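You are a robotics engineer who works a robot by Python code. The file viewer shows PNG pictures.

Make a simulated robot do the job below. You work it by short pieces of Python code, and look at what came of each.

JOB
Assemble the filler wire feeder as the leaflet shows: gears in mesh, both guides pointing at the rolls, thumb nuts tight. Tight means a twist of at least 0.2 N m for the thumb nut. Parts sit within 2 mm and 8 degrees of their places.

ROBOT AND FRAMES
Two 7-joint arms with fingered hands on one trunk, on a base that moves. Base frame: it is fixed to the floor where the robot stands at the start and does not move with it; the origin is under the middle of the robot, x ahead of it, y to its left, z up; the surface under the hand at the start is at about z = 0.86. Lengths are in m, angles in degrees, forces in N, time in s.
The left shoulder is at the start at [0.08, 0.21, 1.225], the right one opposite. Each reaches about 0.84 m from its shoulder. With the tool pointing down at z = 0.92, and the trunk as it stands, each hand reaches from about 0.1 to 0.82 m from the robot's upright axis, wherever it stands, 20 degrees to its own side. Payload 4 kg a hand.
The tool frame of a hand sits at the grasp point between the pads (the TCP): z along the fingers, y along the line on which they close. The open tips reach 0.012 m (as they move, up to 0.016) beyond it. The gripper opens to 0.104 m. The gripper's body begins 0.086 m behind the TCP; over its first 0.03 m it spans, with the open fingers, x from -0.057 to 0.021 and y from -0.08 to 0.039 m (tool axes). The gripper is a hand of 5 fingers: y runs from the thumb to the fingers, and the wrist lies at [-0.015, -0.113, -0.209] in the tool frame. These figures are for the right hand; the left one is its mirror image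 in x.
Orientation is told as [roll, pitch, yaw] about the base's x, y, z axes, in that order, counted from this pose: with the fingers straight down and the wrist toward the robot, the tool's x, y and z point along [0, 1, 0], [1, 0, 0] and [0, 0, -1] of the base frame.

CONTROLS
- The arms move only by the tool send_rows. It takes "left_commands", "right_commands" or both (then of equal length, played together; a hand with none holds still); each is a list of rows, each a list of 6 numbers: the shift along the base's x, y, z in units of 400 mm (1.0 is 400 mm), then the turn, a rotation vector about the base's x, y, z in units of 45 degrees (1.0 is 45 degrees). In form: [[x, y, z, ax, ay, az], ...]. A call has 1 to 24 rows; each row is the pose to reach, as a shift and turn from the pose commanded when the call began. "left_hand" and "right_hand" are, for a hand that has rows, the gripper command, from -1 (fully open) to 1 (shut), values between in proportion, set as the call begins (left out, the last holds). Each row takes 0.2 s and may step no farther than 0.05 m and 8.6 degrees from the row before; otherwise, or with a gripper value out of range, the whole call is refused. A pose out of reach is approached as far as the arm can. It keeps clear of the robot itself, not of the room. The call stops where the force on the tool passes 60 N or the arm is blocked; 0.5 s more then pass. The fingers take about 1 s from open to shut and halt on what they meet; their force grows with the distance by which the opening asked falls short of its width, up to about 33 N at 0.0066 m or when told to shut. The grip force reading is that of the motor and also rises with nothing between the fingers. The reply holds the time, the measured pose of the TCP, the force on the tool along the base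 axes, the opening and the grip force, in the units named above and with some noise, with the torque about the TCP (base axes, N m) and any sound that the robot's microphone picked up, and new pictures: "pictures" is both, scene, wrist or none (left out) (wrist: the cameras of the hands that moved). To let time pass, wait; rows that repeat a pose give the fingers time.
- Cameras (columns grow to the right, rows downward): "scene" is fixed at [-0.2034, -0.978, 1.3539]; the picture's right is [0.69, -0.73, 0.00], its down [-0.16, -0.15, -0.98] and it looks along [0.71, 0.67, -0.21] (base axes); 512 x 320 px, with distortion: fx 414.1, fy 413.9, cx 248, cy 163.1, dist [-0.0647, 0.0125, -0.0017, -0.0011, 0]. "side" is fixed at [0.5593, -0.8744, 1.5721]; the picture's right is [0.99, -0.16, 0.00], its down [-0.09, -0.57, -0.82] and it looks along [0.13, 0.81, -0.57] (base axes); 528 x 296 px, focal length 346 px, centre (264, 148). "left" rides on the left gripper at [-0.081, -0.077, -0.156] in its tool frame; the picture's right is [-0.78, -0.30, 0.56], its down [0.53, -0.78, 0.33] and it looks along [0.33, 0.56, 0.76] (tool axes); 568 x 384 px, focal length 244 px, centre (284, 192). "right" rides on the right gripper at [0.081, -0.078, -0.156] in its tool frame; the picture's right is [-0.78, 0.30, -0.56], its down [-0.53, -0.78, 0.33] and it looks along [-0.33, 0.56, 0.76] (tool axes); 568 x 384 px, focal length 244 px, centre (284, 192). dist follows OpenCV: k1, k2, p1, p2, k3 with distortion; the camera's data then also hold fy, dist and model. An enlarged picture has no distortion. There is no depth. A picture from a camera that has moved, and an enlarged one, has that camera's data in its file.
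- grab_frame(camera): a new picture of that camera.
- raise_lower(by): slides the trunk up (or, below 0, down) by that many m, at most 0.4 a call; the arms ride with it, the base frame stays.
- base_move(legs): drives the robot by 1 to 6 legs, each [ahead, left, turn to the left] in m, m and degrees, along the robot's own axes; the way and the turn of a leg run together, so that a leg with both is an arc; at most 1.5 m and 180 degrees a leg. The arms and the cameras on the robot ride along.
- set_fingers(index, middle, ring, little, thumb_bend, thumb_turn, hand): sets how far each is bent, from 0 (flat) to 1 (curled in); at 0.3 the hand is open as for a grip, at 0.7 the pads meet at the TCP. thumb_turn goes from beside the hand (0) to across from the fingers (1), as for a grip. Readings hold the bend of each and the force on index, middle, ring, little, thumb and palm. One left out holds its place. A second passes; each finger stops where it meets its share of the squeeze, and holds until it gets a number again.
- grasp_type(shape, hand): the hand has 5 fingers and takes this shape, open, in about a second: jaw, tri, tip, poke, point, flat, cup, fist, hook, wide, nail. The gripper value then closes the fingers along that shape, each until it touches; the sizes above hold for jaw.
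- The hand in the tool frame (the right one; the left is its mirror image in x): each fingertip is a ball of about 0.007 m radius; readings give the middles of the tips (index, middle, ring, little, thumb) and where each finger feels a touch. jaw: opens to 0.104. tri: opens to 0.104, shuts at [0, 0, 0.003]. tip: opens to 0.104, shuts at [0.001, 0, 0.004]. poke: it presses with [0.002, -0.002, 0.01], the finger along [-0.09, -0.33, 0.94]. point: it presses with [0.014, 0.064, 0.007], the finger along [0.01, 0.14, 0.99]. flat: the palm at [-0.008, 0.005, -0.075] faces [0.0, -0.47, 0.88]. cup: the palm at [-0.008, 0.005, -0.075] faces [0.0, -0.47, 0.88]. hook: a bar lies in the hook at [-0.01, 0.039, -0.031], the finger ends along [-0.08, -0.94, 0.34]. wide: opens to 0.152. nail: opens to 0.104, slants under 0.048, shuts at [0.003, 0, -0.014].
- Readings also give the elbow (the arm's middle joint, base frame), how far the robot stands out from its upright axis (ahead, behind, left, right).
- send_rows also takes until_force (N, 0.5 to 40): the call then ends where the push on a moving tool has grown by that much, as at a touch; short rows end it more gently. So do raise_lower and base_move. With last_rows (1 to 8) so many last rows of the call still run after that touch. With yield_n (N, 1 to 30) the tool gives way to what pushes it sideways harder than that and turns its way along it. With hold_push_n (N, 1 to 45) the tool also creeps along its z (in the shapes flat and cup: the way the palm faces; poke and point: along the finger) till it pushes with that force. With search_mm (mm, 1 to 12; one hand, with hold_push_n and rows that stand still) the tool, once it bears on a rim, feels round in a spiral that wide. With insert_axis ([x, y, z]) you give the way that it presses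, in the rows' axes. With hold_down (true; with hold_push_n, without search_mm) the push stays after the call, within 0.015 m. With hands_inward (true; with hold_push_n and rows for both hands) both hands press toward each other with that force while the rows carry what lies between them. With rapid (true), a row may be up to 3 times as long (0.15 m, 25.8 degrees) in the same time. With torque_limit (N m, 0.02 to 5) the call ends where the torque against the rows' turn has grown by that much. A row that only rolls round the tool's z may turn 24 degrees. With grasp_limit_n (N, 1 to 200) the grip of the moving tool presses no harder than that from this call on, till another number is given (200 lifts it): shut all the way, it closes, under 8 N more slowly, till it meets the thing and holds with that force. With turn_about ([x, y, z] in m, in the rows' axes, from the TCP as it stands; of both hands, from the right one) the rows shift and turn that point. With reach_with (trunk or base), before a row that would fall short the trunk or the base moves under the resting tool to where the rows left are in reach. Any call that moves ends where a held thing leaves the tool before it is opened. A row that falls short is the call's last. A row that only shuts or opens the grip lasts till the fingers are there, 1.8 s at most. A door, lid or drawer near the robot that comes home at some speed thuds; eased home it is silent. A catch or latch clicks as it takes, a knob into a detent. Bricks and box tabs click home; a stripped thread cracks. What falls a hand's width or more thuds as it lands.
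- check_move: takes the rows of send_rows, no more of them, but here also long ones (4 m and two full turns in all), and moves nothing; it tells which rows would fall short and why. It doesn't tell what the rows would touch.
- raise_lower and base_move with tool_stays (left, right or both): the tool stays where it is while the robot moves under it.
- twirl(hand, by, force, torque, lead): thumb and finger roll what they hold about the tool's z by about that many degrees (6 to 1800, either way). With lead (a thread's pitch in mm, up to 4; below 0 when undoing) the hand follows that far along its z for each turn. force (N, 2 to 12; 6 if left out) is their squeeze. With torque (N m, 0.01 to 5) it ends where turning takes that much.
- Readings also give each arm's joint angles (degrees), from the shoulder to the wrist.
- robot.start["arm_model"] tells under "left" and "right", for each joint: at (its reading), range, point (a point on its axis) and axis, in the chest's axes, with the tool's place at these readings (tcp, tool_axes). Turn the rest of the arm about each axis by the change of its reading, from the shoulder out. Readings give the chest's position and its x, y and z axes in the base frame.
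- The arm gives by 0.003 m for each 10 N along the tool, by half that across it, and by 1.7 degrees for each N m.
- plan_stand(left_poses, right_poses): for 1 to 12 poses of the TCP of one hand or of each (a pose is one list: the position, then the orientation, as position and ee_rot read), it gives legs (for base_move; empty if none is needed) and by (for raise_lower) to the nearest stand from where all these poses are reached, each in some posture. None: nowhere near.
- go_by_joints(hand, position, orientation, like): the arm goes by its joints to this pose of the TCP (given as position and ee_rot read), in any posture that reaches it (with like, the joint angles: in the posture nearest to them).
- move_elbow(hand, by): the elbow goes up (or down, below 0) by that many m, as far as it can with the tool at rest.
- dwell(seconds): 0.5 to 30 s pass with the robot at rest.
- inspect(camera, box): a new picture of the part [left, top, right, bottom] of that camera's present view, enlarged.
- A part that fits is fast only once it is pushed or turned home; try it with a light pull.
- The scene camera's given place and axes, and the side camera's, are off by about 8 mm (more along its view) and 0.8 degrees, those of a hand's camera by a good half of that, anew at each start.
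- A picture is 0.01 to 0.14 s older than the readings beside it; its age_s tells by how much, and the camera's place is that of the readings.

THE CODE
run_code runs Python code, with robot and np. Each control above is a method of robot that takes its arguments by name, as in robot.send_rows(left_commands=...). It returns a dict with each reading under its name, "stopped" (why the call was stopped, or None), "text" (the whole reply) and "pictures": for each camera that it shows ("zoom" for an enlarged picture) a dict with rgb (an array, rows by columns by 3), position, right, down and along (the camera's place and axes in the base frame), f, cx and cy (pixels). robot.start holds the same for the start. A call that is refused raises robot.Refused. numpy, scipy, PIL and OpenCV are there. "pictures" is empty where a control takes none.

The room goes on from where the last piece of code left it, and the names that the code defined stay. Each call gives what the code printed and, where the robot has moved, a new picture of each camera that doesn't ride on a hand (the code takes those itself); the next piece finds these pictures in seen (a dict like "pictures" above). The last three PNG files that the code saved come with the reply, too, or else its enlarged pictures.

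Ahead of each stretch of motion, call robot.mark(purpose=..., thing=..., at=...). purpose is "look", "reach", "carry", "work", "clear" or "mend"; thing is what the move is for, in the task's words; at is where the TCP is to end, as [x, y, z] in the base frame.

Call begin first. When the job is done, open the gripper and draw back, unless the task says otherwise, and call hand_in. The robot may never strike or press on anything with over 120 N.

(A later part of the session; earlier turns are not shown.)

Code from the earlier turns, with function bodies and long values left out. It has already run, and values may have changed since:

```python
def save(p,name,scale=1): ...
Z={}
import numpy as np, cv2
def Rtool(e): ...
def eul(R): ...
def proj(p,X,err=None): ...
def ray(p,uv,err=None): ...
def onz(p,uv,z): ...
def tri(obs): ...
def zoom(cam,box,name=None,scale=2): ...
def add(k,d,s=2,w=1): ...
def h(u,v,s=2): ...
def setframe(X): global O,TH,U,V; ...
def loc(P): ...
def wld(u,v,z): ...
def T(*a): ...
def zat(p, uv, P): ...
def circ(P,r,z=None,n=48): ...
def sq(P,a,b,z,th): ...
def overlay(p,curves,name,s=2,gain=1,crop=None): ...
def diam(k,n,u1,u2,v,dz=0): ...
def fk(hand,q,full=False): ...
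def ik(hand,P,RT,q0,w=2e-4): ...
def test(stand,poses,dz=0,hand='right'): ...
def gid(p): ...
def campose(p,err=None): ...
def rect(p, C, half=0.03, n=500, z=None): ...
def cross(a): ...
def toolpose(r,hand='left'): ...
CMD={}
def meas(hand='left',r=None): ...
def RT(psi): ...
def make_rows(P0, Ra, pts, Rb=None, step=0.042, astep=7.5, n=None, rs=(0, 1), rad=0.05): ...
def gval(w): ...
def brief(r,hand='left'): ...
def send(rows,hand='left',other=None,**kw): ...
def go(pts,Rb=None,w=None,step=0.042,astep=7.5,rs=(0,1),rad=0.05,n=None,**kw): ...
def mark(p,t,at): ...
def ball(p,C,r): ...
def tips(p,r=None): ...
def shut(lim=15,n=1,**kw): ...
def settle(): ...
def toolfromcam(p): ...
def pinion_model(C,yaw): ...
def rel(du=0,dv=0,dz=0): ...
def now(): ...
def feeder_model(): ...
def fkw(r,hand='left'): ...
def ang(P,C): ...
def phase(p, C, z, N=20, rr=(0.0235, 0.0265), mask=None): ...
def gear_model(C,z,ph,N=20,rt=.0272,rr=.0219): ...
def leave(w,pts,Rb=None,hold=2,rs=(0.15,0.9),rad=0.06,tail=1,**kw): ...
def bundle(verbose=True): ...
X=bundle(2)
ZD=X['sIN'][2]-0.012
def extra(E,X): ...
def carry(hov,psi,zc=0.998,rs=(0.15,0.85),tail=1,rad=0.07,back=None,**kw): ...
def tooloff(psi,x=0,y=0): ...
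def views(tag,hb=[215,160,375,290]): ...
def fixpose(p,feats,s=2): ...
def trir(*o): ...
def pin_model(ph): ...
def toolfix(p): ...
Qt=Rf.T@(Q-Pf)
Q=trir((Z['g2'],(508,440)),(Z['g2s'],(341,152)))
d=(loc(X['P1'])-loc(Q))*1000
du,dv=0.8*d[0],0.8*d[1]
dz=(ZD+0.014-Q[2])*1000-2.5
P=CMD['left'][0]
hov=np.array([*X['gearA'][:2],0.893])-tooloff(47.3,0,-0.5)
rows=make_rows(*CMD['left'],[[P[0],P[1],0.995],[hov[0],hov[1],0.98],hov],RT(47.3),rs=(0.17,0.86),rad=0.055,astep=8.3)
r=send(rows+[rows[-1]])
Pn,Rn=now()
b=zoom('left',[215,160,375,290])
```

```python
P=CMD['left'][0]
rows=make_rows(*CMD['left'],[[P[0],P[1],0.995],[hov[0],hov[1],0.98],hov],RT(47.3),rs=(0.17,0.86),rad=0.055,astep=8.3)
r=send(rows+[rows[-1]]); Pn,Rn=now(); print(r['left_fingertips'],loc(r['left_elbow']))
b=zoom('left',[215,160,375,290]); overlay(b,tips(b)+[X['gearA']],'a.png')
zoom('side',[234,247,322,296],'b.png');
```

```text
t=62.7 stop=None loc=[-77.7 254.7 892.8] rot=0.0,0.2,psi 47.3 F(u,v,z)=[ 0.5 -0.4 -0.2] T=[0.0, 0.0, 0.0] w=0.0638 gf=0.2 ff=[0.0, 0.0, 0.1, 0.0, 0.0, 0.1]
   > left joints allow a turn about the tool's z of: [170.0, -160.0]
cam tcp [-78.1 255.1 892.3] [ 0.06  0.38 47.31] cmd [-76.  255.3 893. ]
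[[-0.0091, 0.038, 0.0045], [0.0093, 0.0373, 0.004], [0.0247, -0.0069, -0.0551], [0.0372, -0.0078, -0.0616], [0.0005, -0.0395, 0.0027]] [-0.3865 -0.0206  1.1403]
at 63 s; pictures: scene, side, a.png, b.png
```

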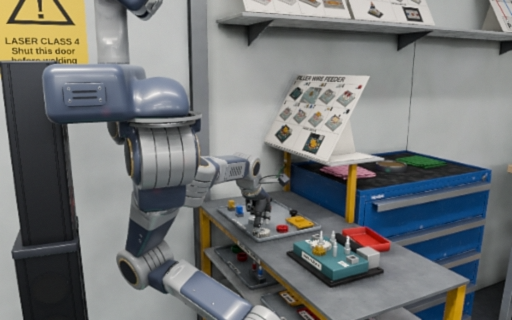

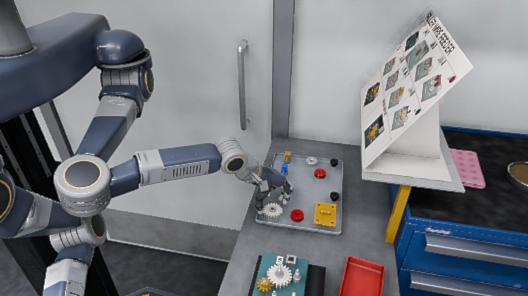

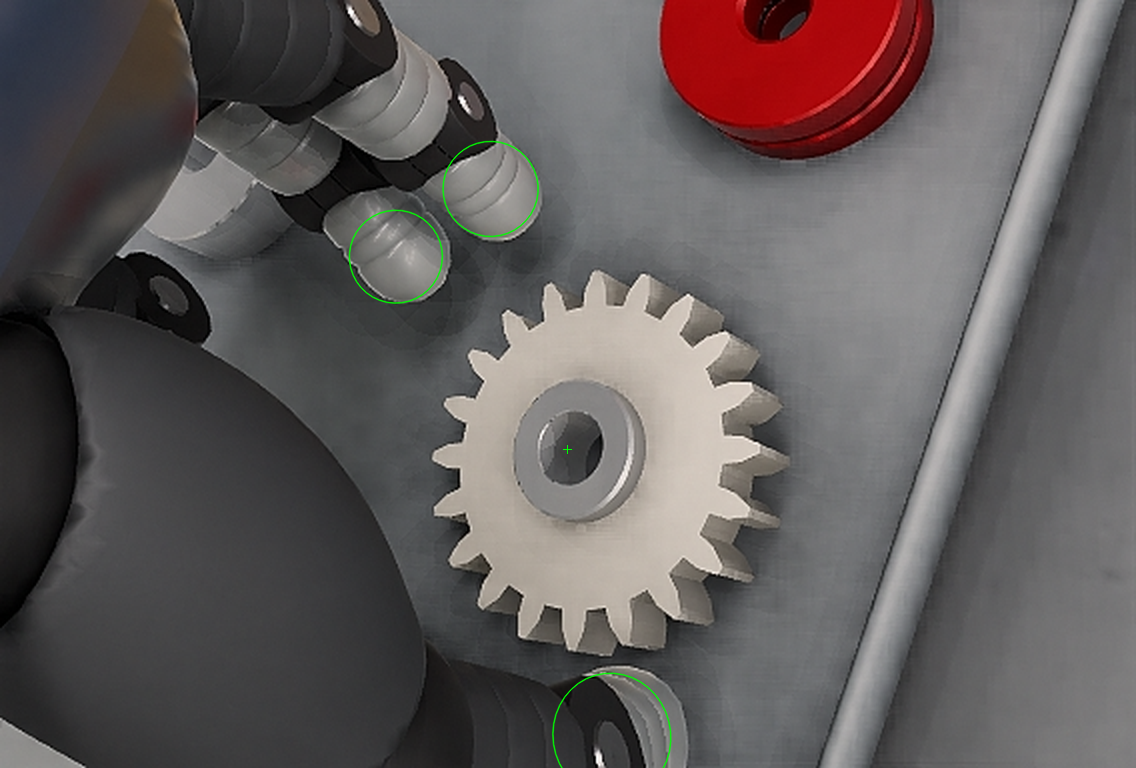

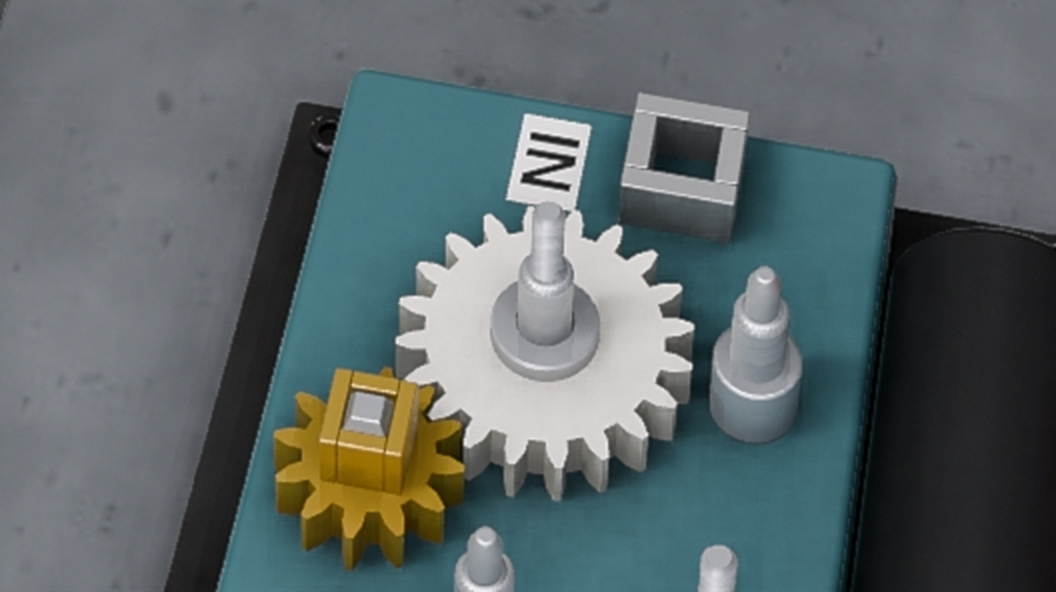

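```python
print(phase(b,X['gearA'],X['gearA'][2]-.004))
G=np.array([*X['gearA'][:2],0.8752])+0.001*U
mark('reach','gear',G)
r=go([G],RT(46),step=0.005,until_force=4); now()
r=shut(12); print(r['left_fingertips'],r.get('left_touch')); now()
b=zoom('left',[215,160,375,290],'b.png'); c=zoom('scene',[225,200,305,250],'c.png')
```

```text
[(np.float64(0.9), 36), (np.float64(2.2), 36), (np.float64(3.7), 27), (np.float64(1.7), 34)]
t=64.2 stop=None loc=[-77.2 255.4 877.2] rot=0.1,0.2,psi 46.1 F(u,v,z)=[-0.1  0.1  1.8] T=[0.04, -0.02, 0.0] w=0.0629 gf=0.2 ff=[0.0, 1.8, 0.0, 0.0, 0.0, 0.0]
   > left joints allow a turn about the tool's z of: [110.0, -160.0]
cam tcp [-78.  254.8 876.2] [ 0.13  0.19 46.31] cmd [-75.3 254.9 875.2]
t=65.7 stop=None loc=[-77.1 256.  877. ] rot=0.0,0.2,psi 46.4 F(u,v,z)=[1.2 1.  1.3] T=[0.06, -0.05, 0.03] w=0.046 gf=12.3 ff=[6.3, 7.3, 0.0, 0.1, 11.4, 0.0]
   > left joints allow a turn about the tool's z of: [110.0, -160.0]
[[-0.0086, 0.0308, 0.0034], [0.009, 0.0298, 0.0042], [0.0255, -0.0078, -0.0598], [0.0359, -0.007, -0.0664], [-0.0014, -0.0302, 0.0034]] [[-0.0081, 0.0287, 0.0059], [0.0083, 0.0269, 0.0038], None, None, [0.0, -0.0263, 0.0032]]
cam tcp [-77.9 255.4 876. ] [ 0.1   0.13 46.35] cmd [-75.3 254.9 875.2]
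at 66 s; pictures: scene, side, b.png, c.png
```

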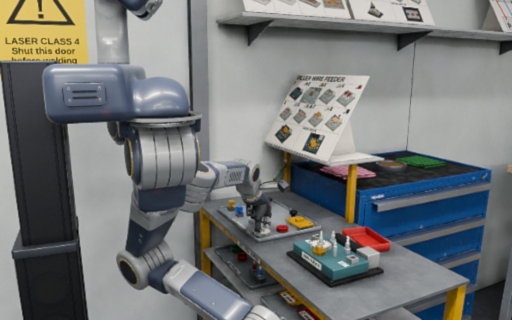

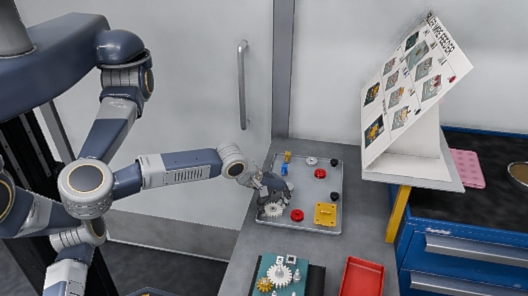

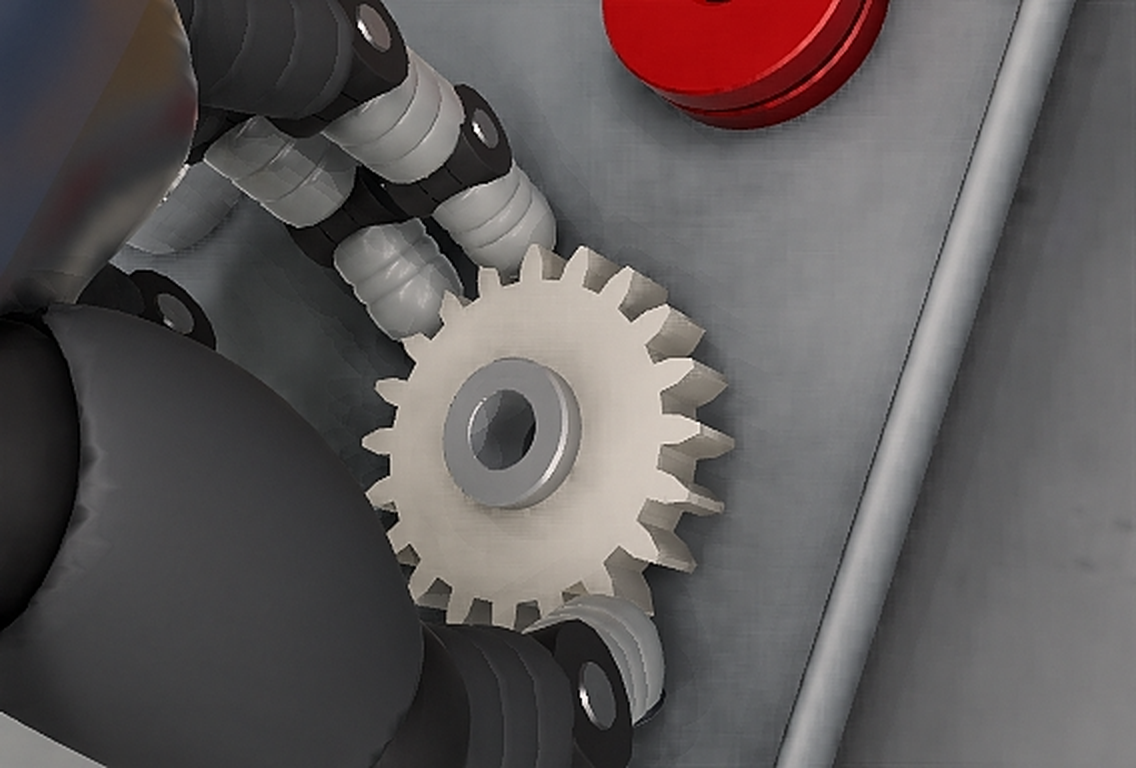

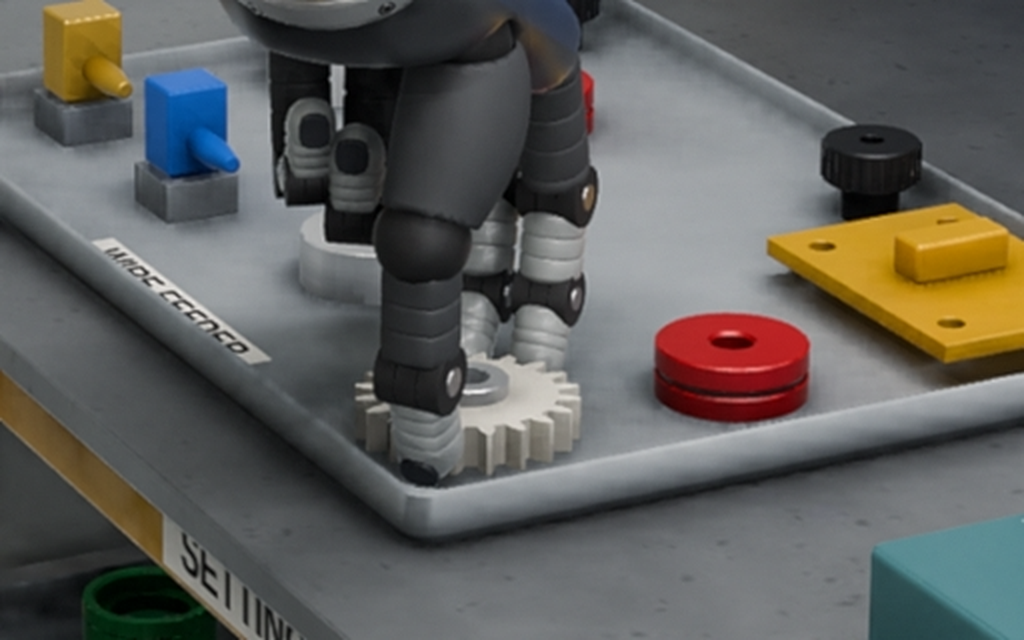

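```python
Qg=onz(b,h(502,429),X['gearA'][2]); print(loc(Qg)*1000,phase(b,Qg,Qg[2]-.004))
Pn,Rn=now(); Qt=Rn.T@(Qg-Pn); print(Qt*1000)
CMD['left']=(CMD['left'][0]-0.002*U+0.0004*V,CMD['left'][1])
hov=np.array([*X['P3'][:2],0.963])-tooloff(47,Qt[0]*1e3,Qt[1]*1e3)
P=CMD['left'][0]
rows=make_rows(*CMD['left'],[[P[0],P[1],0.998],[hov[0],hov[1],0.998],hov],RT(47),rad=0.07,step=0.038)
print(robot.check_move(left_commands=rows)['text'])
```

```text
[-76.5114 255.1682 877.0284] [(np.float64(1.4), 31), (np.float64(2.0), 32), (np.float64(0.9), 12), (np.float64(0.9), 31)]
cam tcp [-77.9 255.4 876. ] [ 0.1   0.13 46.35] cmd [-75.3 254.9 875.2]
[-1.186   0.7927 -1.066 ]
every row is in reach
left fingertips at the last pose, as now bent (base frame): [[0.67, -0.481, 0.959], [0.662, -0.465, 0.959], [0.622, -0.467, 1.023], [0.617, -0.457, 1.029], [0.612, -0.5, 0.96]]
at 66 s; pictures: scene, side
```

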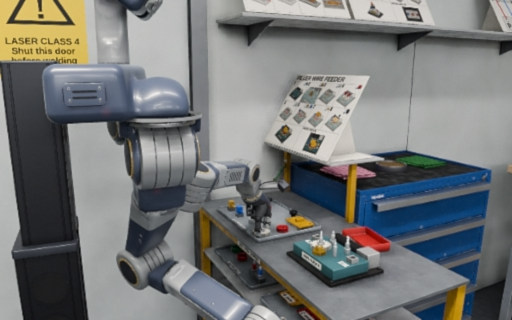

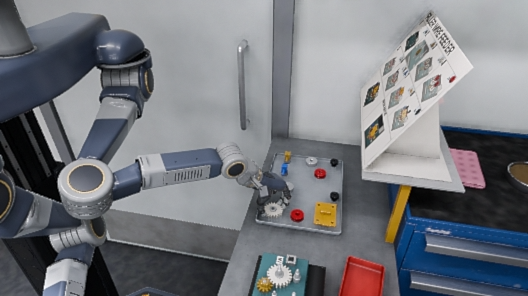

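```python
hov=np.array([*X['P3'][:2],0.957])-tooloff(47.8,Qt[0]*1e3,Qt[1]*1e3)
mark('carry','gear',[*hov[:2],ZD+0.0125])
r=carry(hov,47.8,tail=2); Pn,Rn=now(); print(r['left_fingertips'],r['left_joint angles'])
views('g4')
```

```text
t=69.2 stop=None loc=[-18.9 -29.1 955.9] rot=0.3,0.3,psi 48.0 F(u,v,z)=[-0.6  0.1 -0.5] T=[-0.04, -0.02, -0.05] w=0.045 gf=11.7 ff=[5.6, 7.6, 0.0, 0.0, 12.2, 0.1]
   > left joints allow a turn about the tool's z of: [0.0, -50.0]
cam tcp [-20.9 -28.8 956.7] [ 0.1   0.39 47.97] cmd [-20.8 -29.7 957. ]
[[-0.0085, 0.0302, 0.0042], [0.0092, 0.0291, 0.0039], [0.0248, -0.0053, -0.0648], [0.0371, -0.0059, -0.0698], [0.0003, -0.0305, 0.0037]] [-74.0, 82.9, 90.8, 59.8, -119.0, -72.3, 72.6]
at 69 s; pictures: scene, side, a.png, b.png, c.png
```

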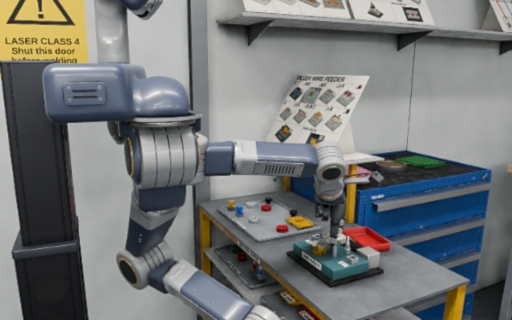

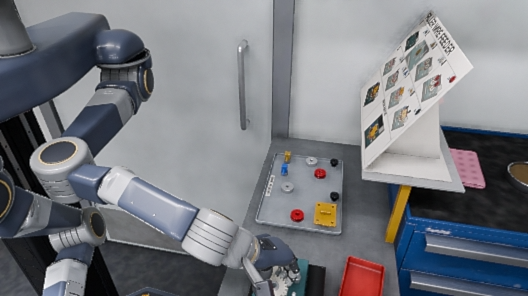

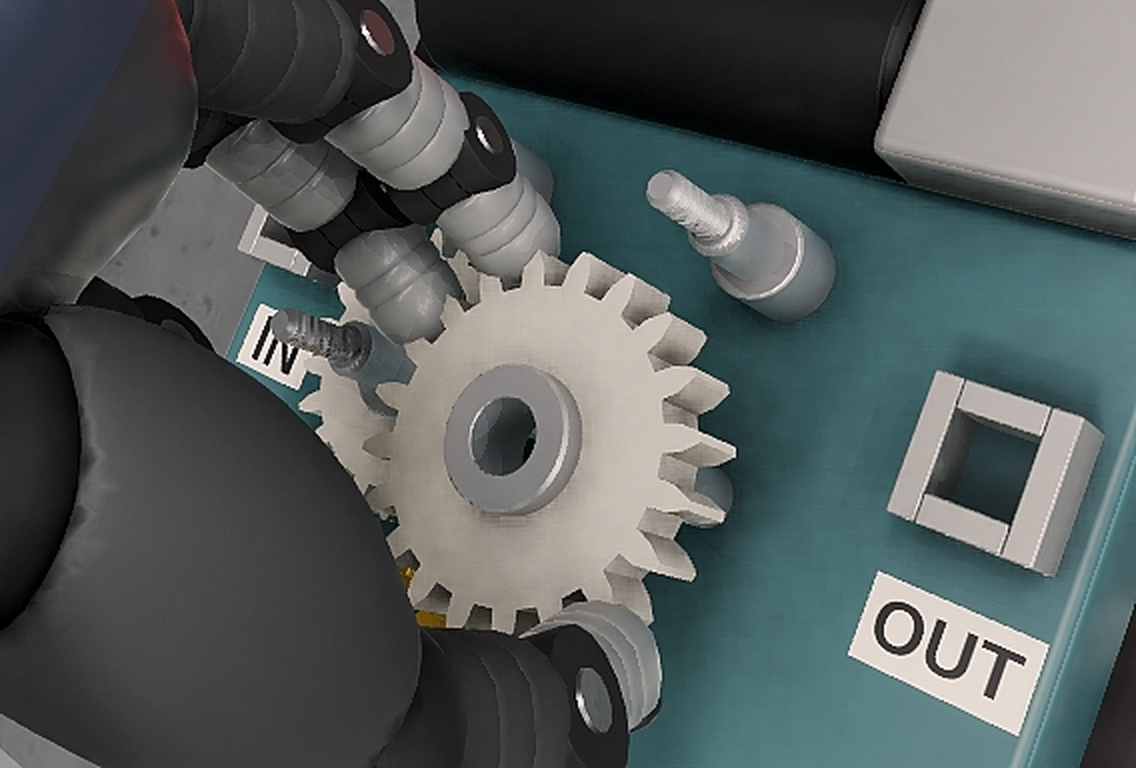

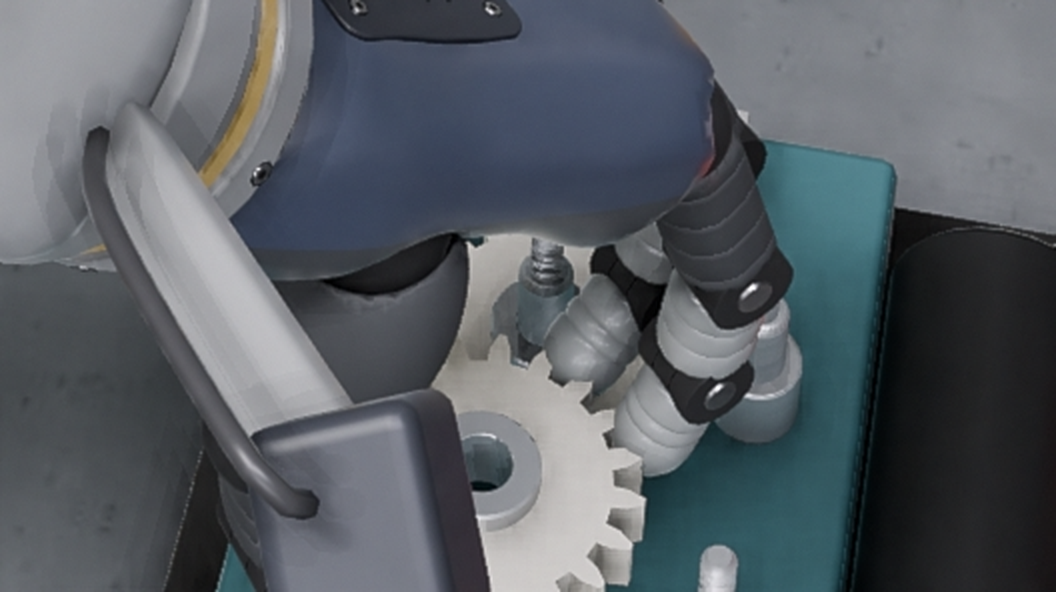

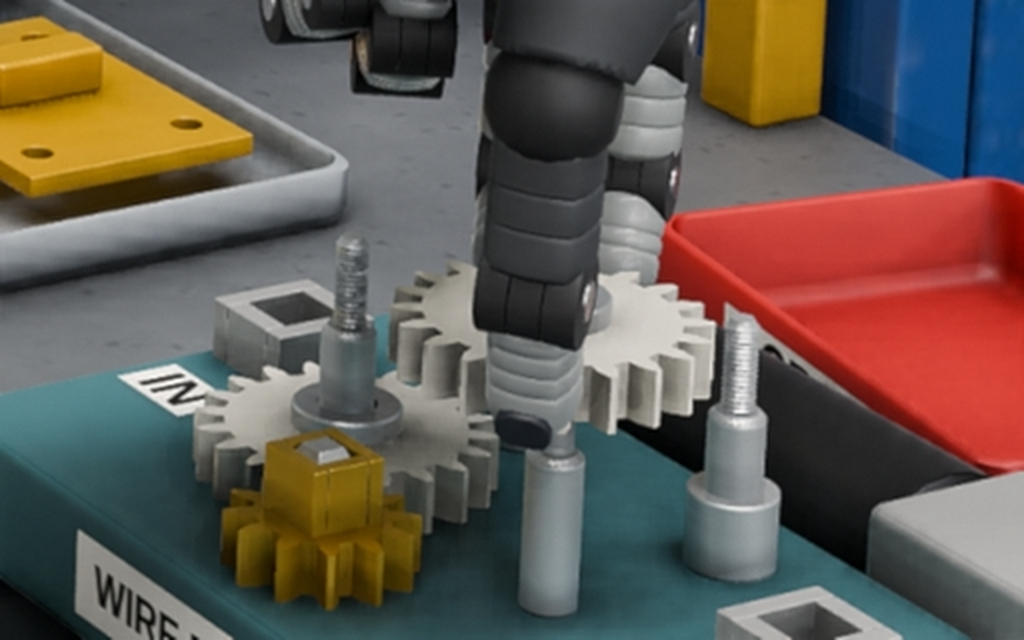

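```python
fixpose(Z['g4'],[('P4',(660,191)),('P1',(283,325)),('sOUT',(979,481))])
Pf,Rf=toolfix(Z['g4'])
Q=onz(Z['g4'],h(504,435),Pf[2]+0.001); print(loc(Q)*1000, loc(X['P3'])*1000, phase(Z['g4'],Q,Q[2]-.004))
trir((Z['g4'],(504,435)),(Z['g4d'],(484,463)))
cur=[gear_model(Q,Q[2]-.004,3.24),circ(Q,.005),circ(Q,.010),pin_model(0)]+feeder_model()
overlay(Z['g4'],cur,'a.png'); overlay(Z['g4d'],cur,'b.png'); overlay(Z['g4s'],cur,'c.png')
```

```text
pose fix [ 0.7 -0.1  0.2] [-0.07 -0.11 -0.42] res [ 0.1  1.6 -1.2  1.8  0.9 -3.1]
[-19.6909 -29.66   957.8901] [-19.3857 -29.8985 937.8434] [(np.float64(3.8), 21), (np.float64(2.3), 9), (np.float64(1.6), 8), (np.float64(2.1), 24)]
tri [-19.5 -33.  962.5] [array([-0.1,  0.1]), array([0.1, 0.1])]
at 69 s; pictures: a.png, b.png, c.png
```

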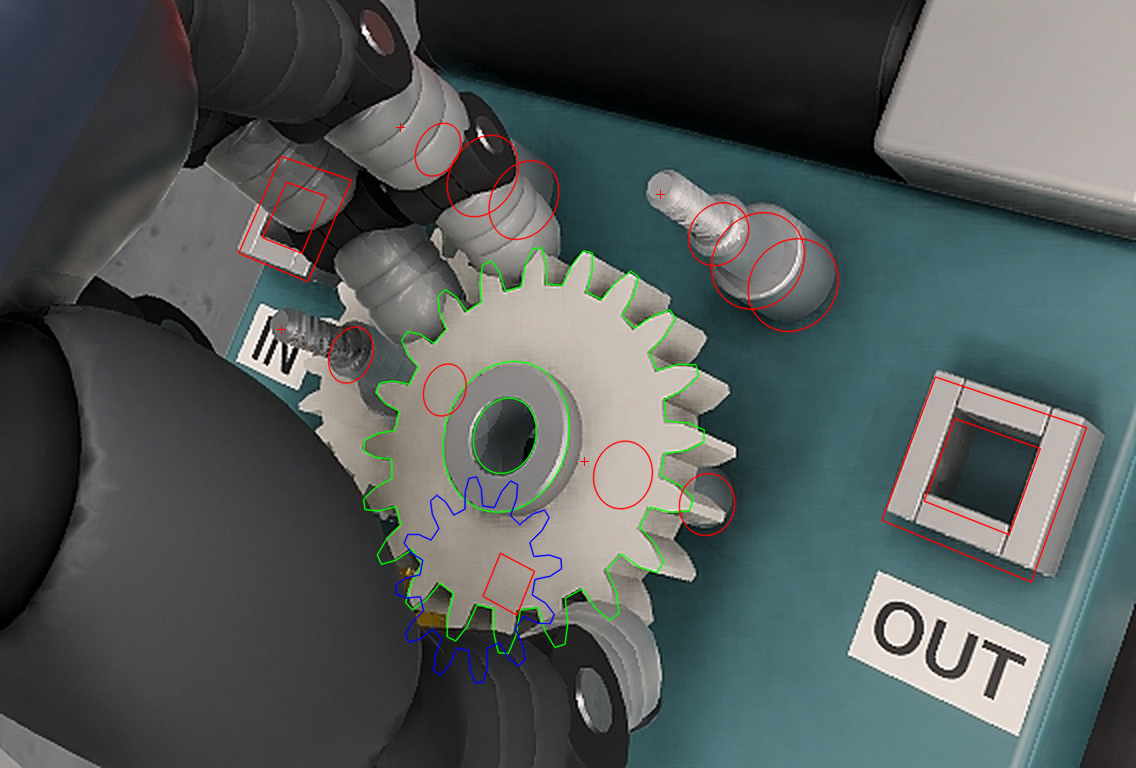

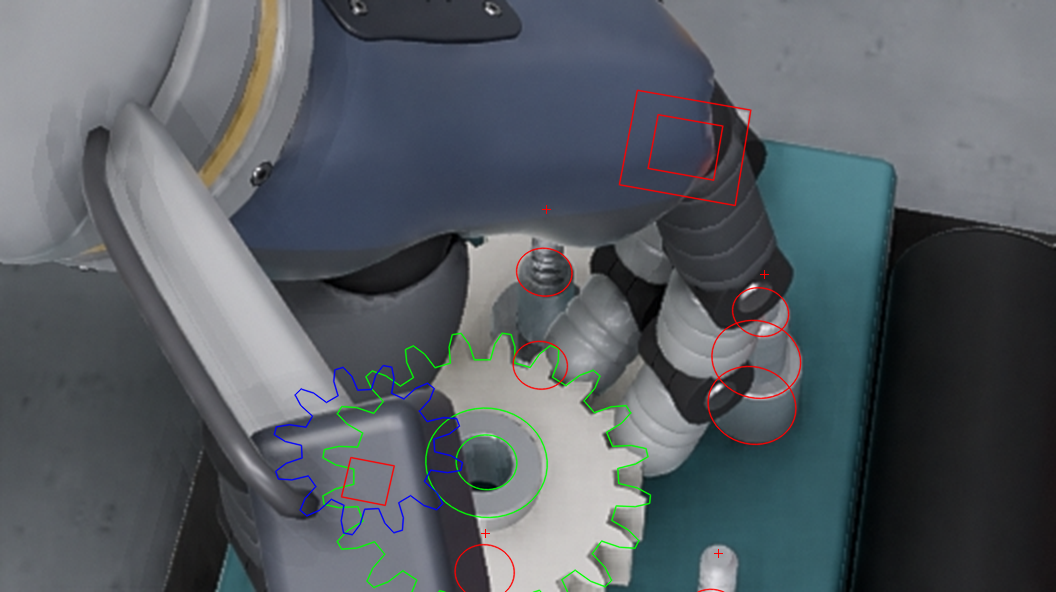

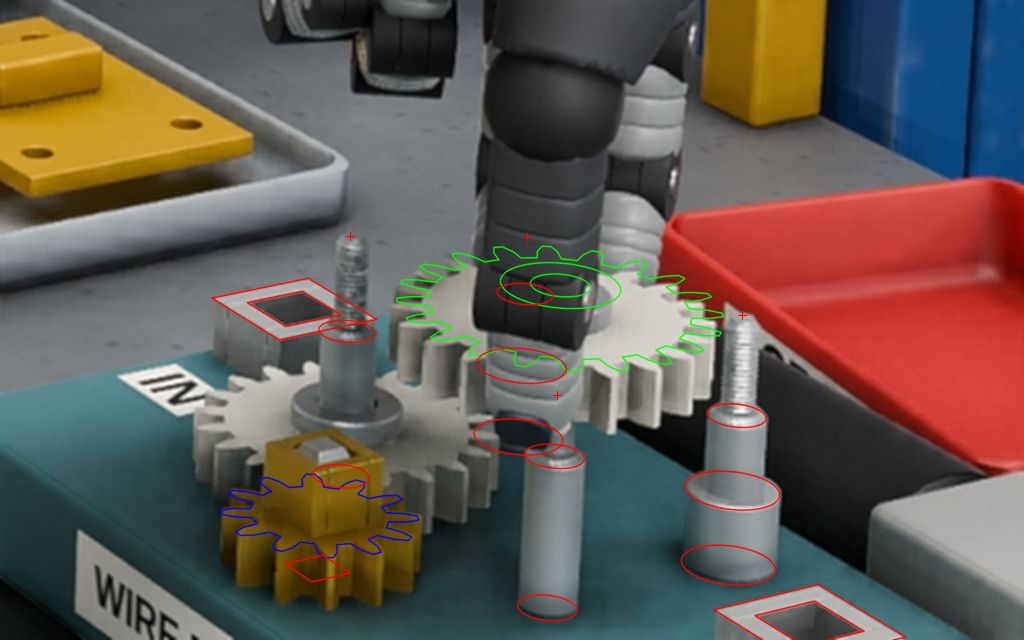

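```python
def sockc(n):
    S=sq(X[n],.022,.022,X[n][2],TH)[:4]; return S
S=sockc('sOUT'); q=(proj(Z['g4'],S)+.5)*2; print(q)
pk=np.array([(938,371),(1087,420),(1034,571),(888,511)])
feats=[(S[np.argmin(np.linalg.norm(q-u,axis=1))],tuple(u)) for u in pk]
fixpose(Z['g4'],[('P4',(660,191)),('P1',(283,325))]+feats)
Q=trir((Z['g4'],(504,435)),(Z['g4s'],(553,289)),(Z['g4d'],(484,466))); print(phase(Z['g4'],Q,Q[2]-.004))
cur=[gear_model(Q,Q[2]-.004,3.24),circ(Q,.005),circ(Q,.010),pin_model(0)]+feeder_model()
overlay(Z['g4'],cur,'a.png'); overlay(Z['g4d'],cur,'b.png'); overlay(Z['g4s'],cur,'c.png')
```

```text
[[ 935.3702  376.9983]
 [1086.5069  427.6651]
 [1031.2526  581.9237]
 [ 882.0232  520.2545]]
pose fix [-0.2 -0.1  0.7] [-0.04 -0.02 -0.01] res [ 1.  -0.8  0.3  0.9 -0.5 -0.8  0.6 -0.8  0.1  0.8 -1.6  0.8]
tri [-20.3 -29.1 956.9] [array([1.7, 0. ]), array([0.7, 0.5]), array([-0.7, -2.3])]
[(np.float64(4.2), 24), (np.float64(1.4), 14), (np.float64(0.4), 9), (np.float64(2.0), 23)]
at 69 s; pictures: a.png, b.png, c.png
```

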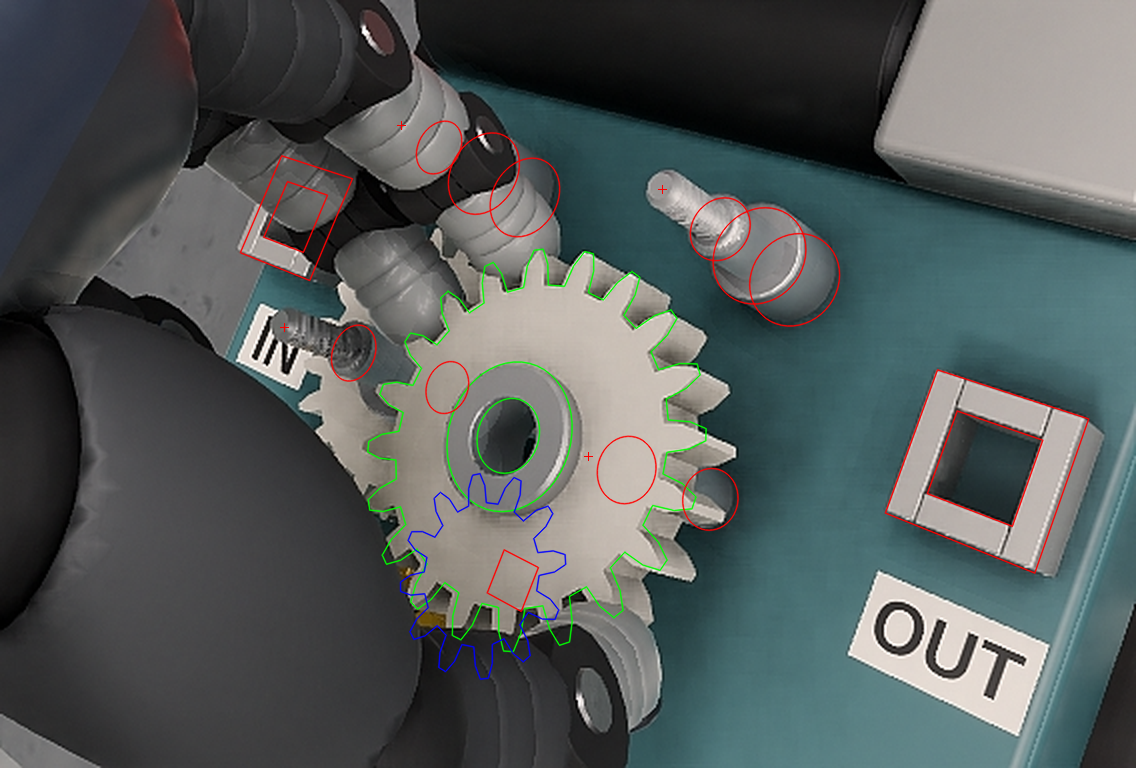

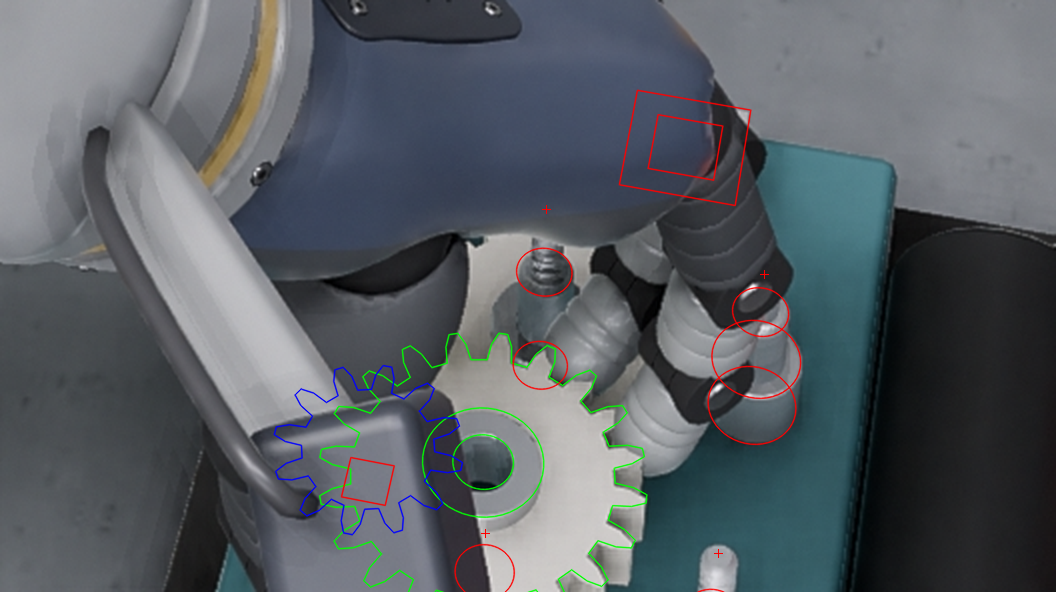

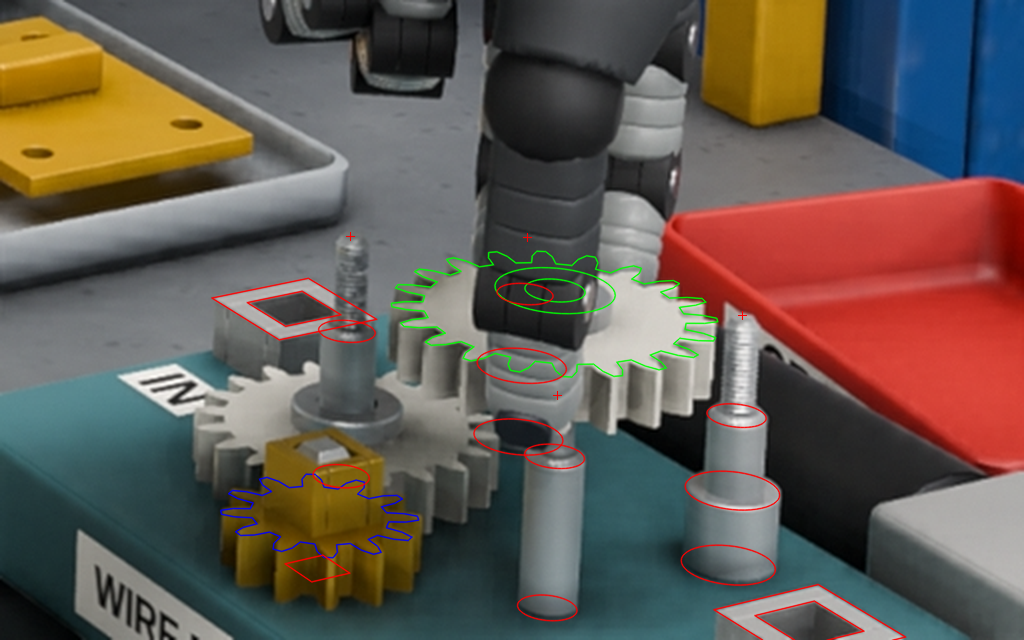

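```python
dz=(ZD+0.014-Q[2])*1000-2.0
r=go([rel(0.8,-0.7,-3),rel(0.8,-0.7,dz)],RT(48.6),rs=(0,0.3),step=0.005,rad=0.002,until_force=4); Pn,Rn=now(); print('seat tcp about',ZD+0.0135,r['left_touch'])
views('g5')
```

```text
t=72.4 stop=stopped in row 12 (left hand): the force on the tool changed by as much as was asked; the commanded pose now lies on the row's line, as far along as the tool got loc=[-18.9 -30.8 912.6] rot=-0.1,0.2,psi 48.9 F(u,v,z)=[0.3 1.9 0.3] T=[0.0, 0.05, 0.0] w=0.0435 gf=11.9 ff=[6.1, 10.4, 0.1, 0.1, 12.2, 0.0]
   > left joints allow a turn about the tool's z of: [0.0, -50.0]
   > stopped in row 12 (left hand): the force on the tool changed by as much as was asked; the commanded pose now lies on the row's line, as far along as the tool got
cam tcp [-19.  -29.9 913. ] [-0.14  0.25 48.97] cmd [-18.9 -30.8 912.6]
seat tcp about 0.9122462512735782 [[-0.007, 0.0273, 0.0038], [0.0082, 0.0269, 0.0044], None, None, [0.0007, -0.026, 0.0046]]
at 72 s; pictures: scene, side, a.png, b.png, c.png
```

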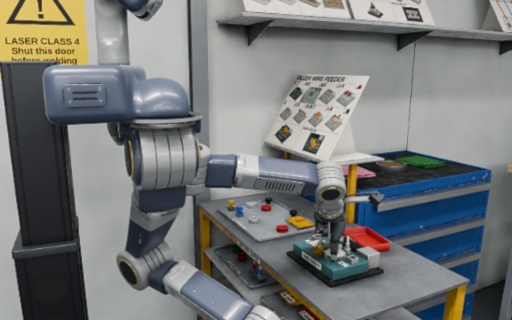

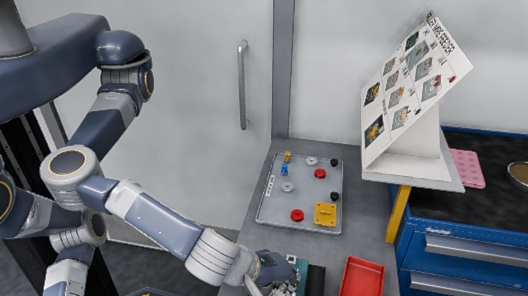

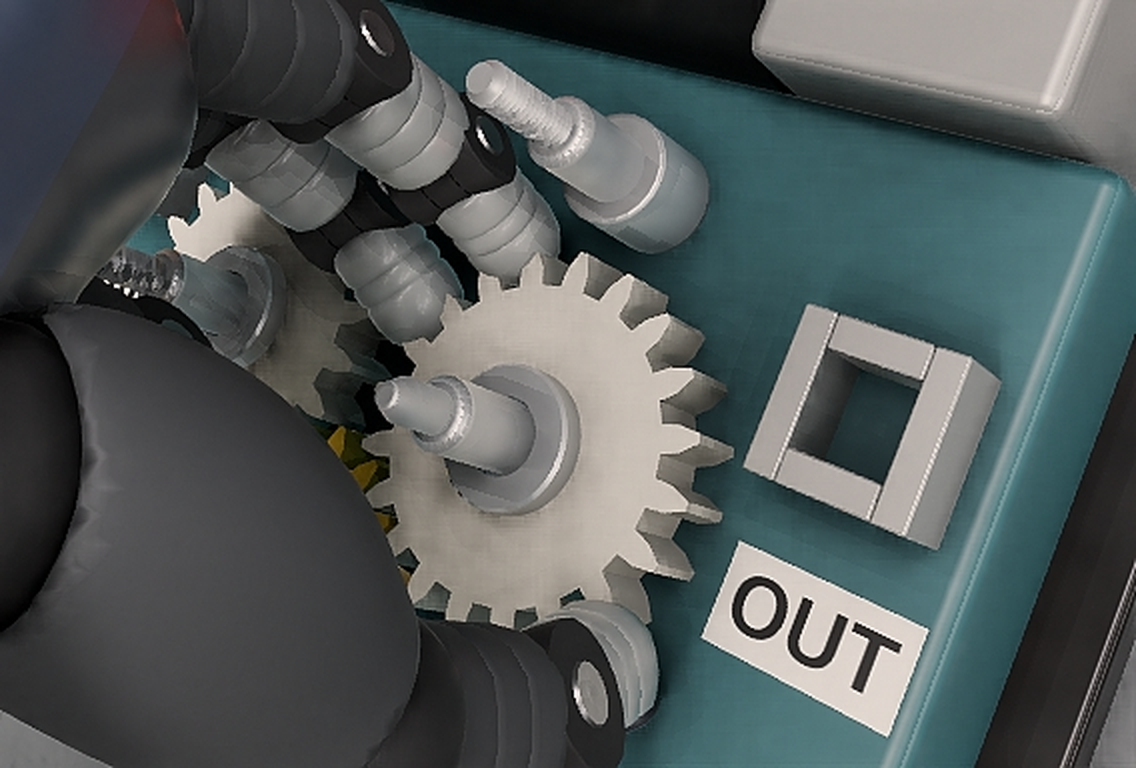

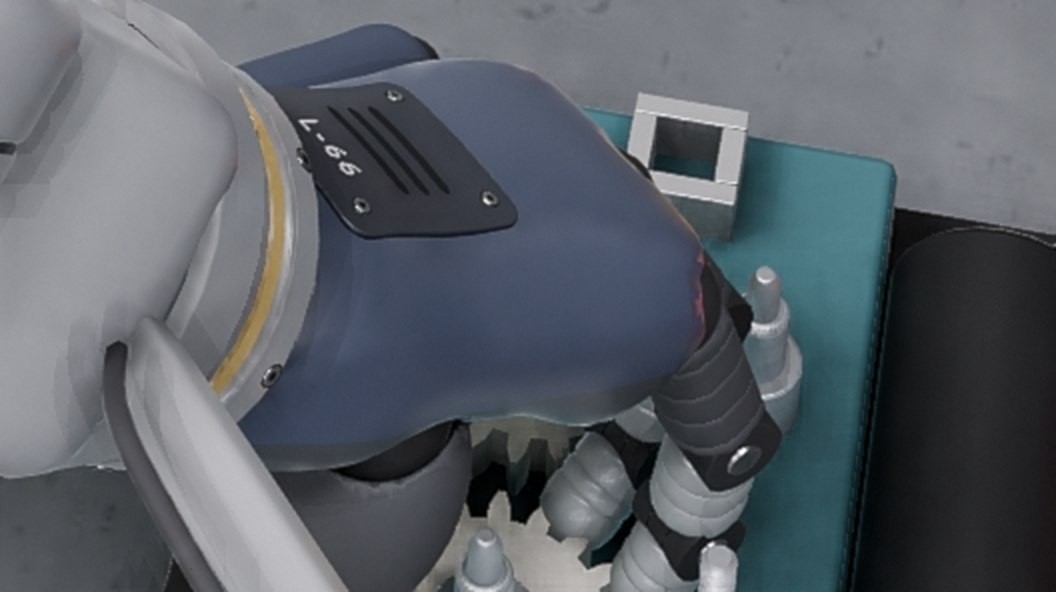

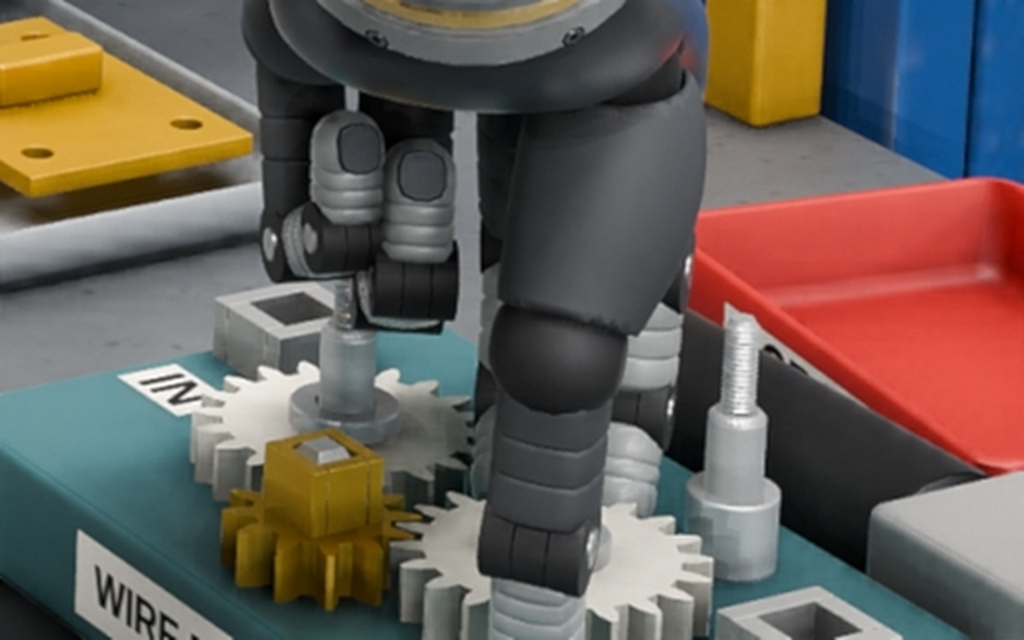

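```python
def leave(w,hov,psi,zc=0.995,zc2=0.98,hold=2,rs=(0.17,0.86),tail=1,up=None):
    P=CMD['left'][0]
    rows=[[0.]*6]*hold+make_rows(*CMD['left'],[[P[0],P[1],zc],[hov[0],hov[1],zc2],hov],RT(psi),rs=rs,rad=0.055,astep=8.3); rows+=[rows[-1]]*tail
    if len(rows)>24: rows=rows[:24] if len(rows)==25 else rows
    return send(rows,left_hand=gval(w))
hov=np.array([*X['redA'][:2],0.895])
mark('reach','red roll',hov)
r=leave(0.054,hov,45); Pn,Rn=now(); print(r['left_fingertips'],r['left_joint angles'])
b=zoom('left',[215,160,375,290]); overlay(b,tips(b)+[X['redA']],'a.png')
zoom('side',[234,247,322,296],'b.png');zoom('scene',[297,222,367,265],'c.png');
```

```text
t=76.3 stop=None loc=[ -5.7 250.6 895.8] rot=0.3,0.0,psi 44.8 F(u,v,z)=[0.7 0.3 0. ] T=[0.02, 0.0, 0.0] w=0.0544 gf=0.0 ff=[0.0, 0.0, 0.1, 0.1, 0.0, 0.0]
   > left joints allow a turn about the tool's z of: [0.0, -140.0]
cam tcp [ -6.2 249.8 896. ] [ 0.13  0.03 44.78] cmd [ -6.5 249.1 895. ]
[[-0.0095, 0.0344, 0.0037], [0.0085, 0.0335, 0.0041], [0.0249, -0.0073, -0.0557], [0.0373, -0.0086, -0.0621], [0.0, -0.0346, 0.0026]] [-56.8, 86.7, 111.6, 96.0, -93.0, -32.4, 13.6]
at 76 s; pictures: scene, side, a.png, b.png, c.png
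```

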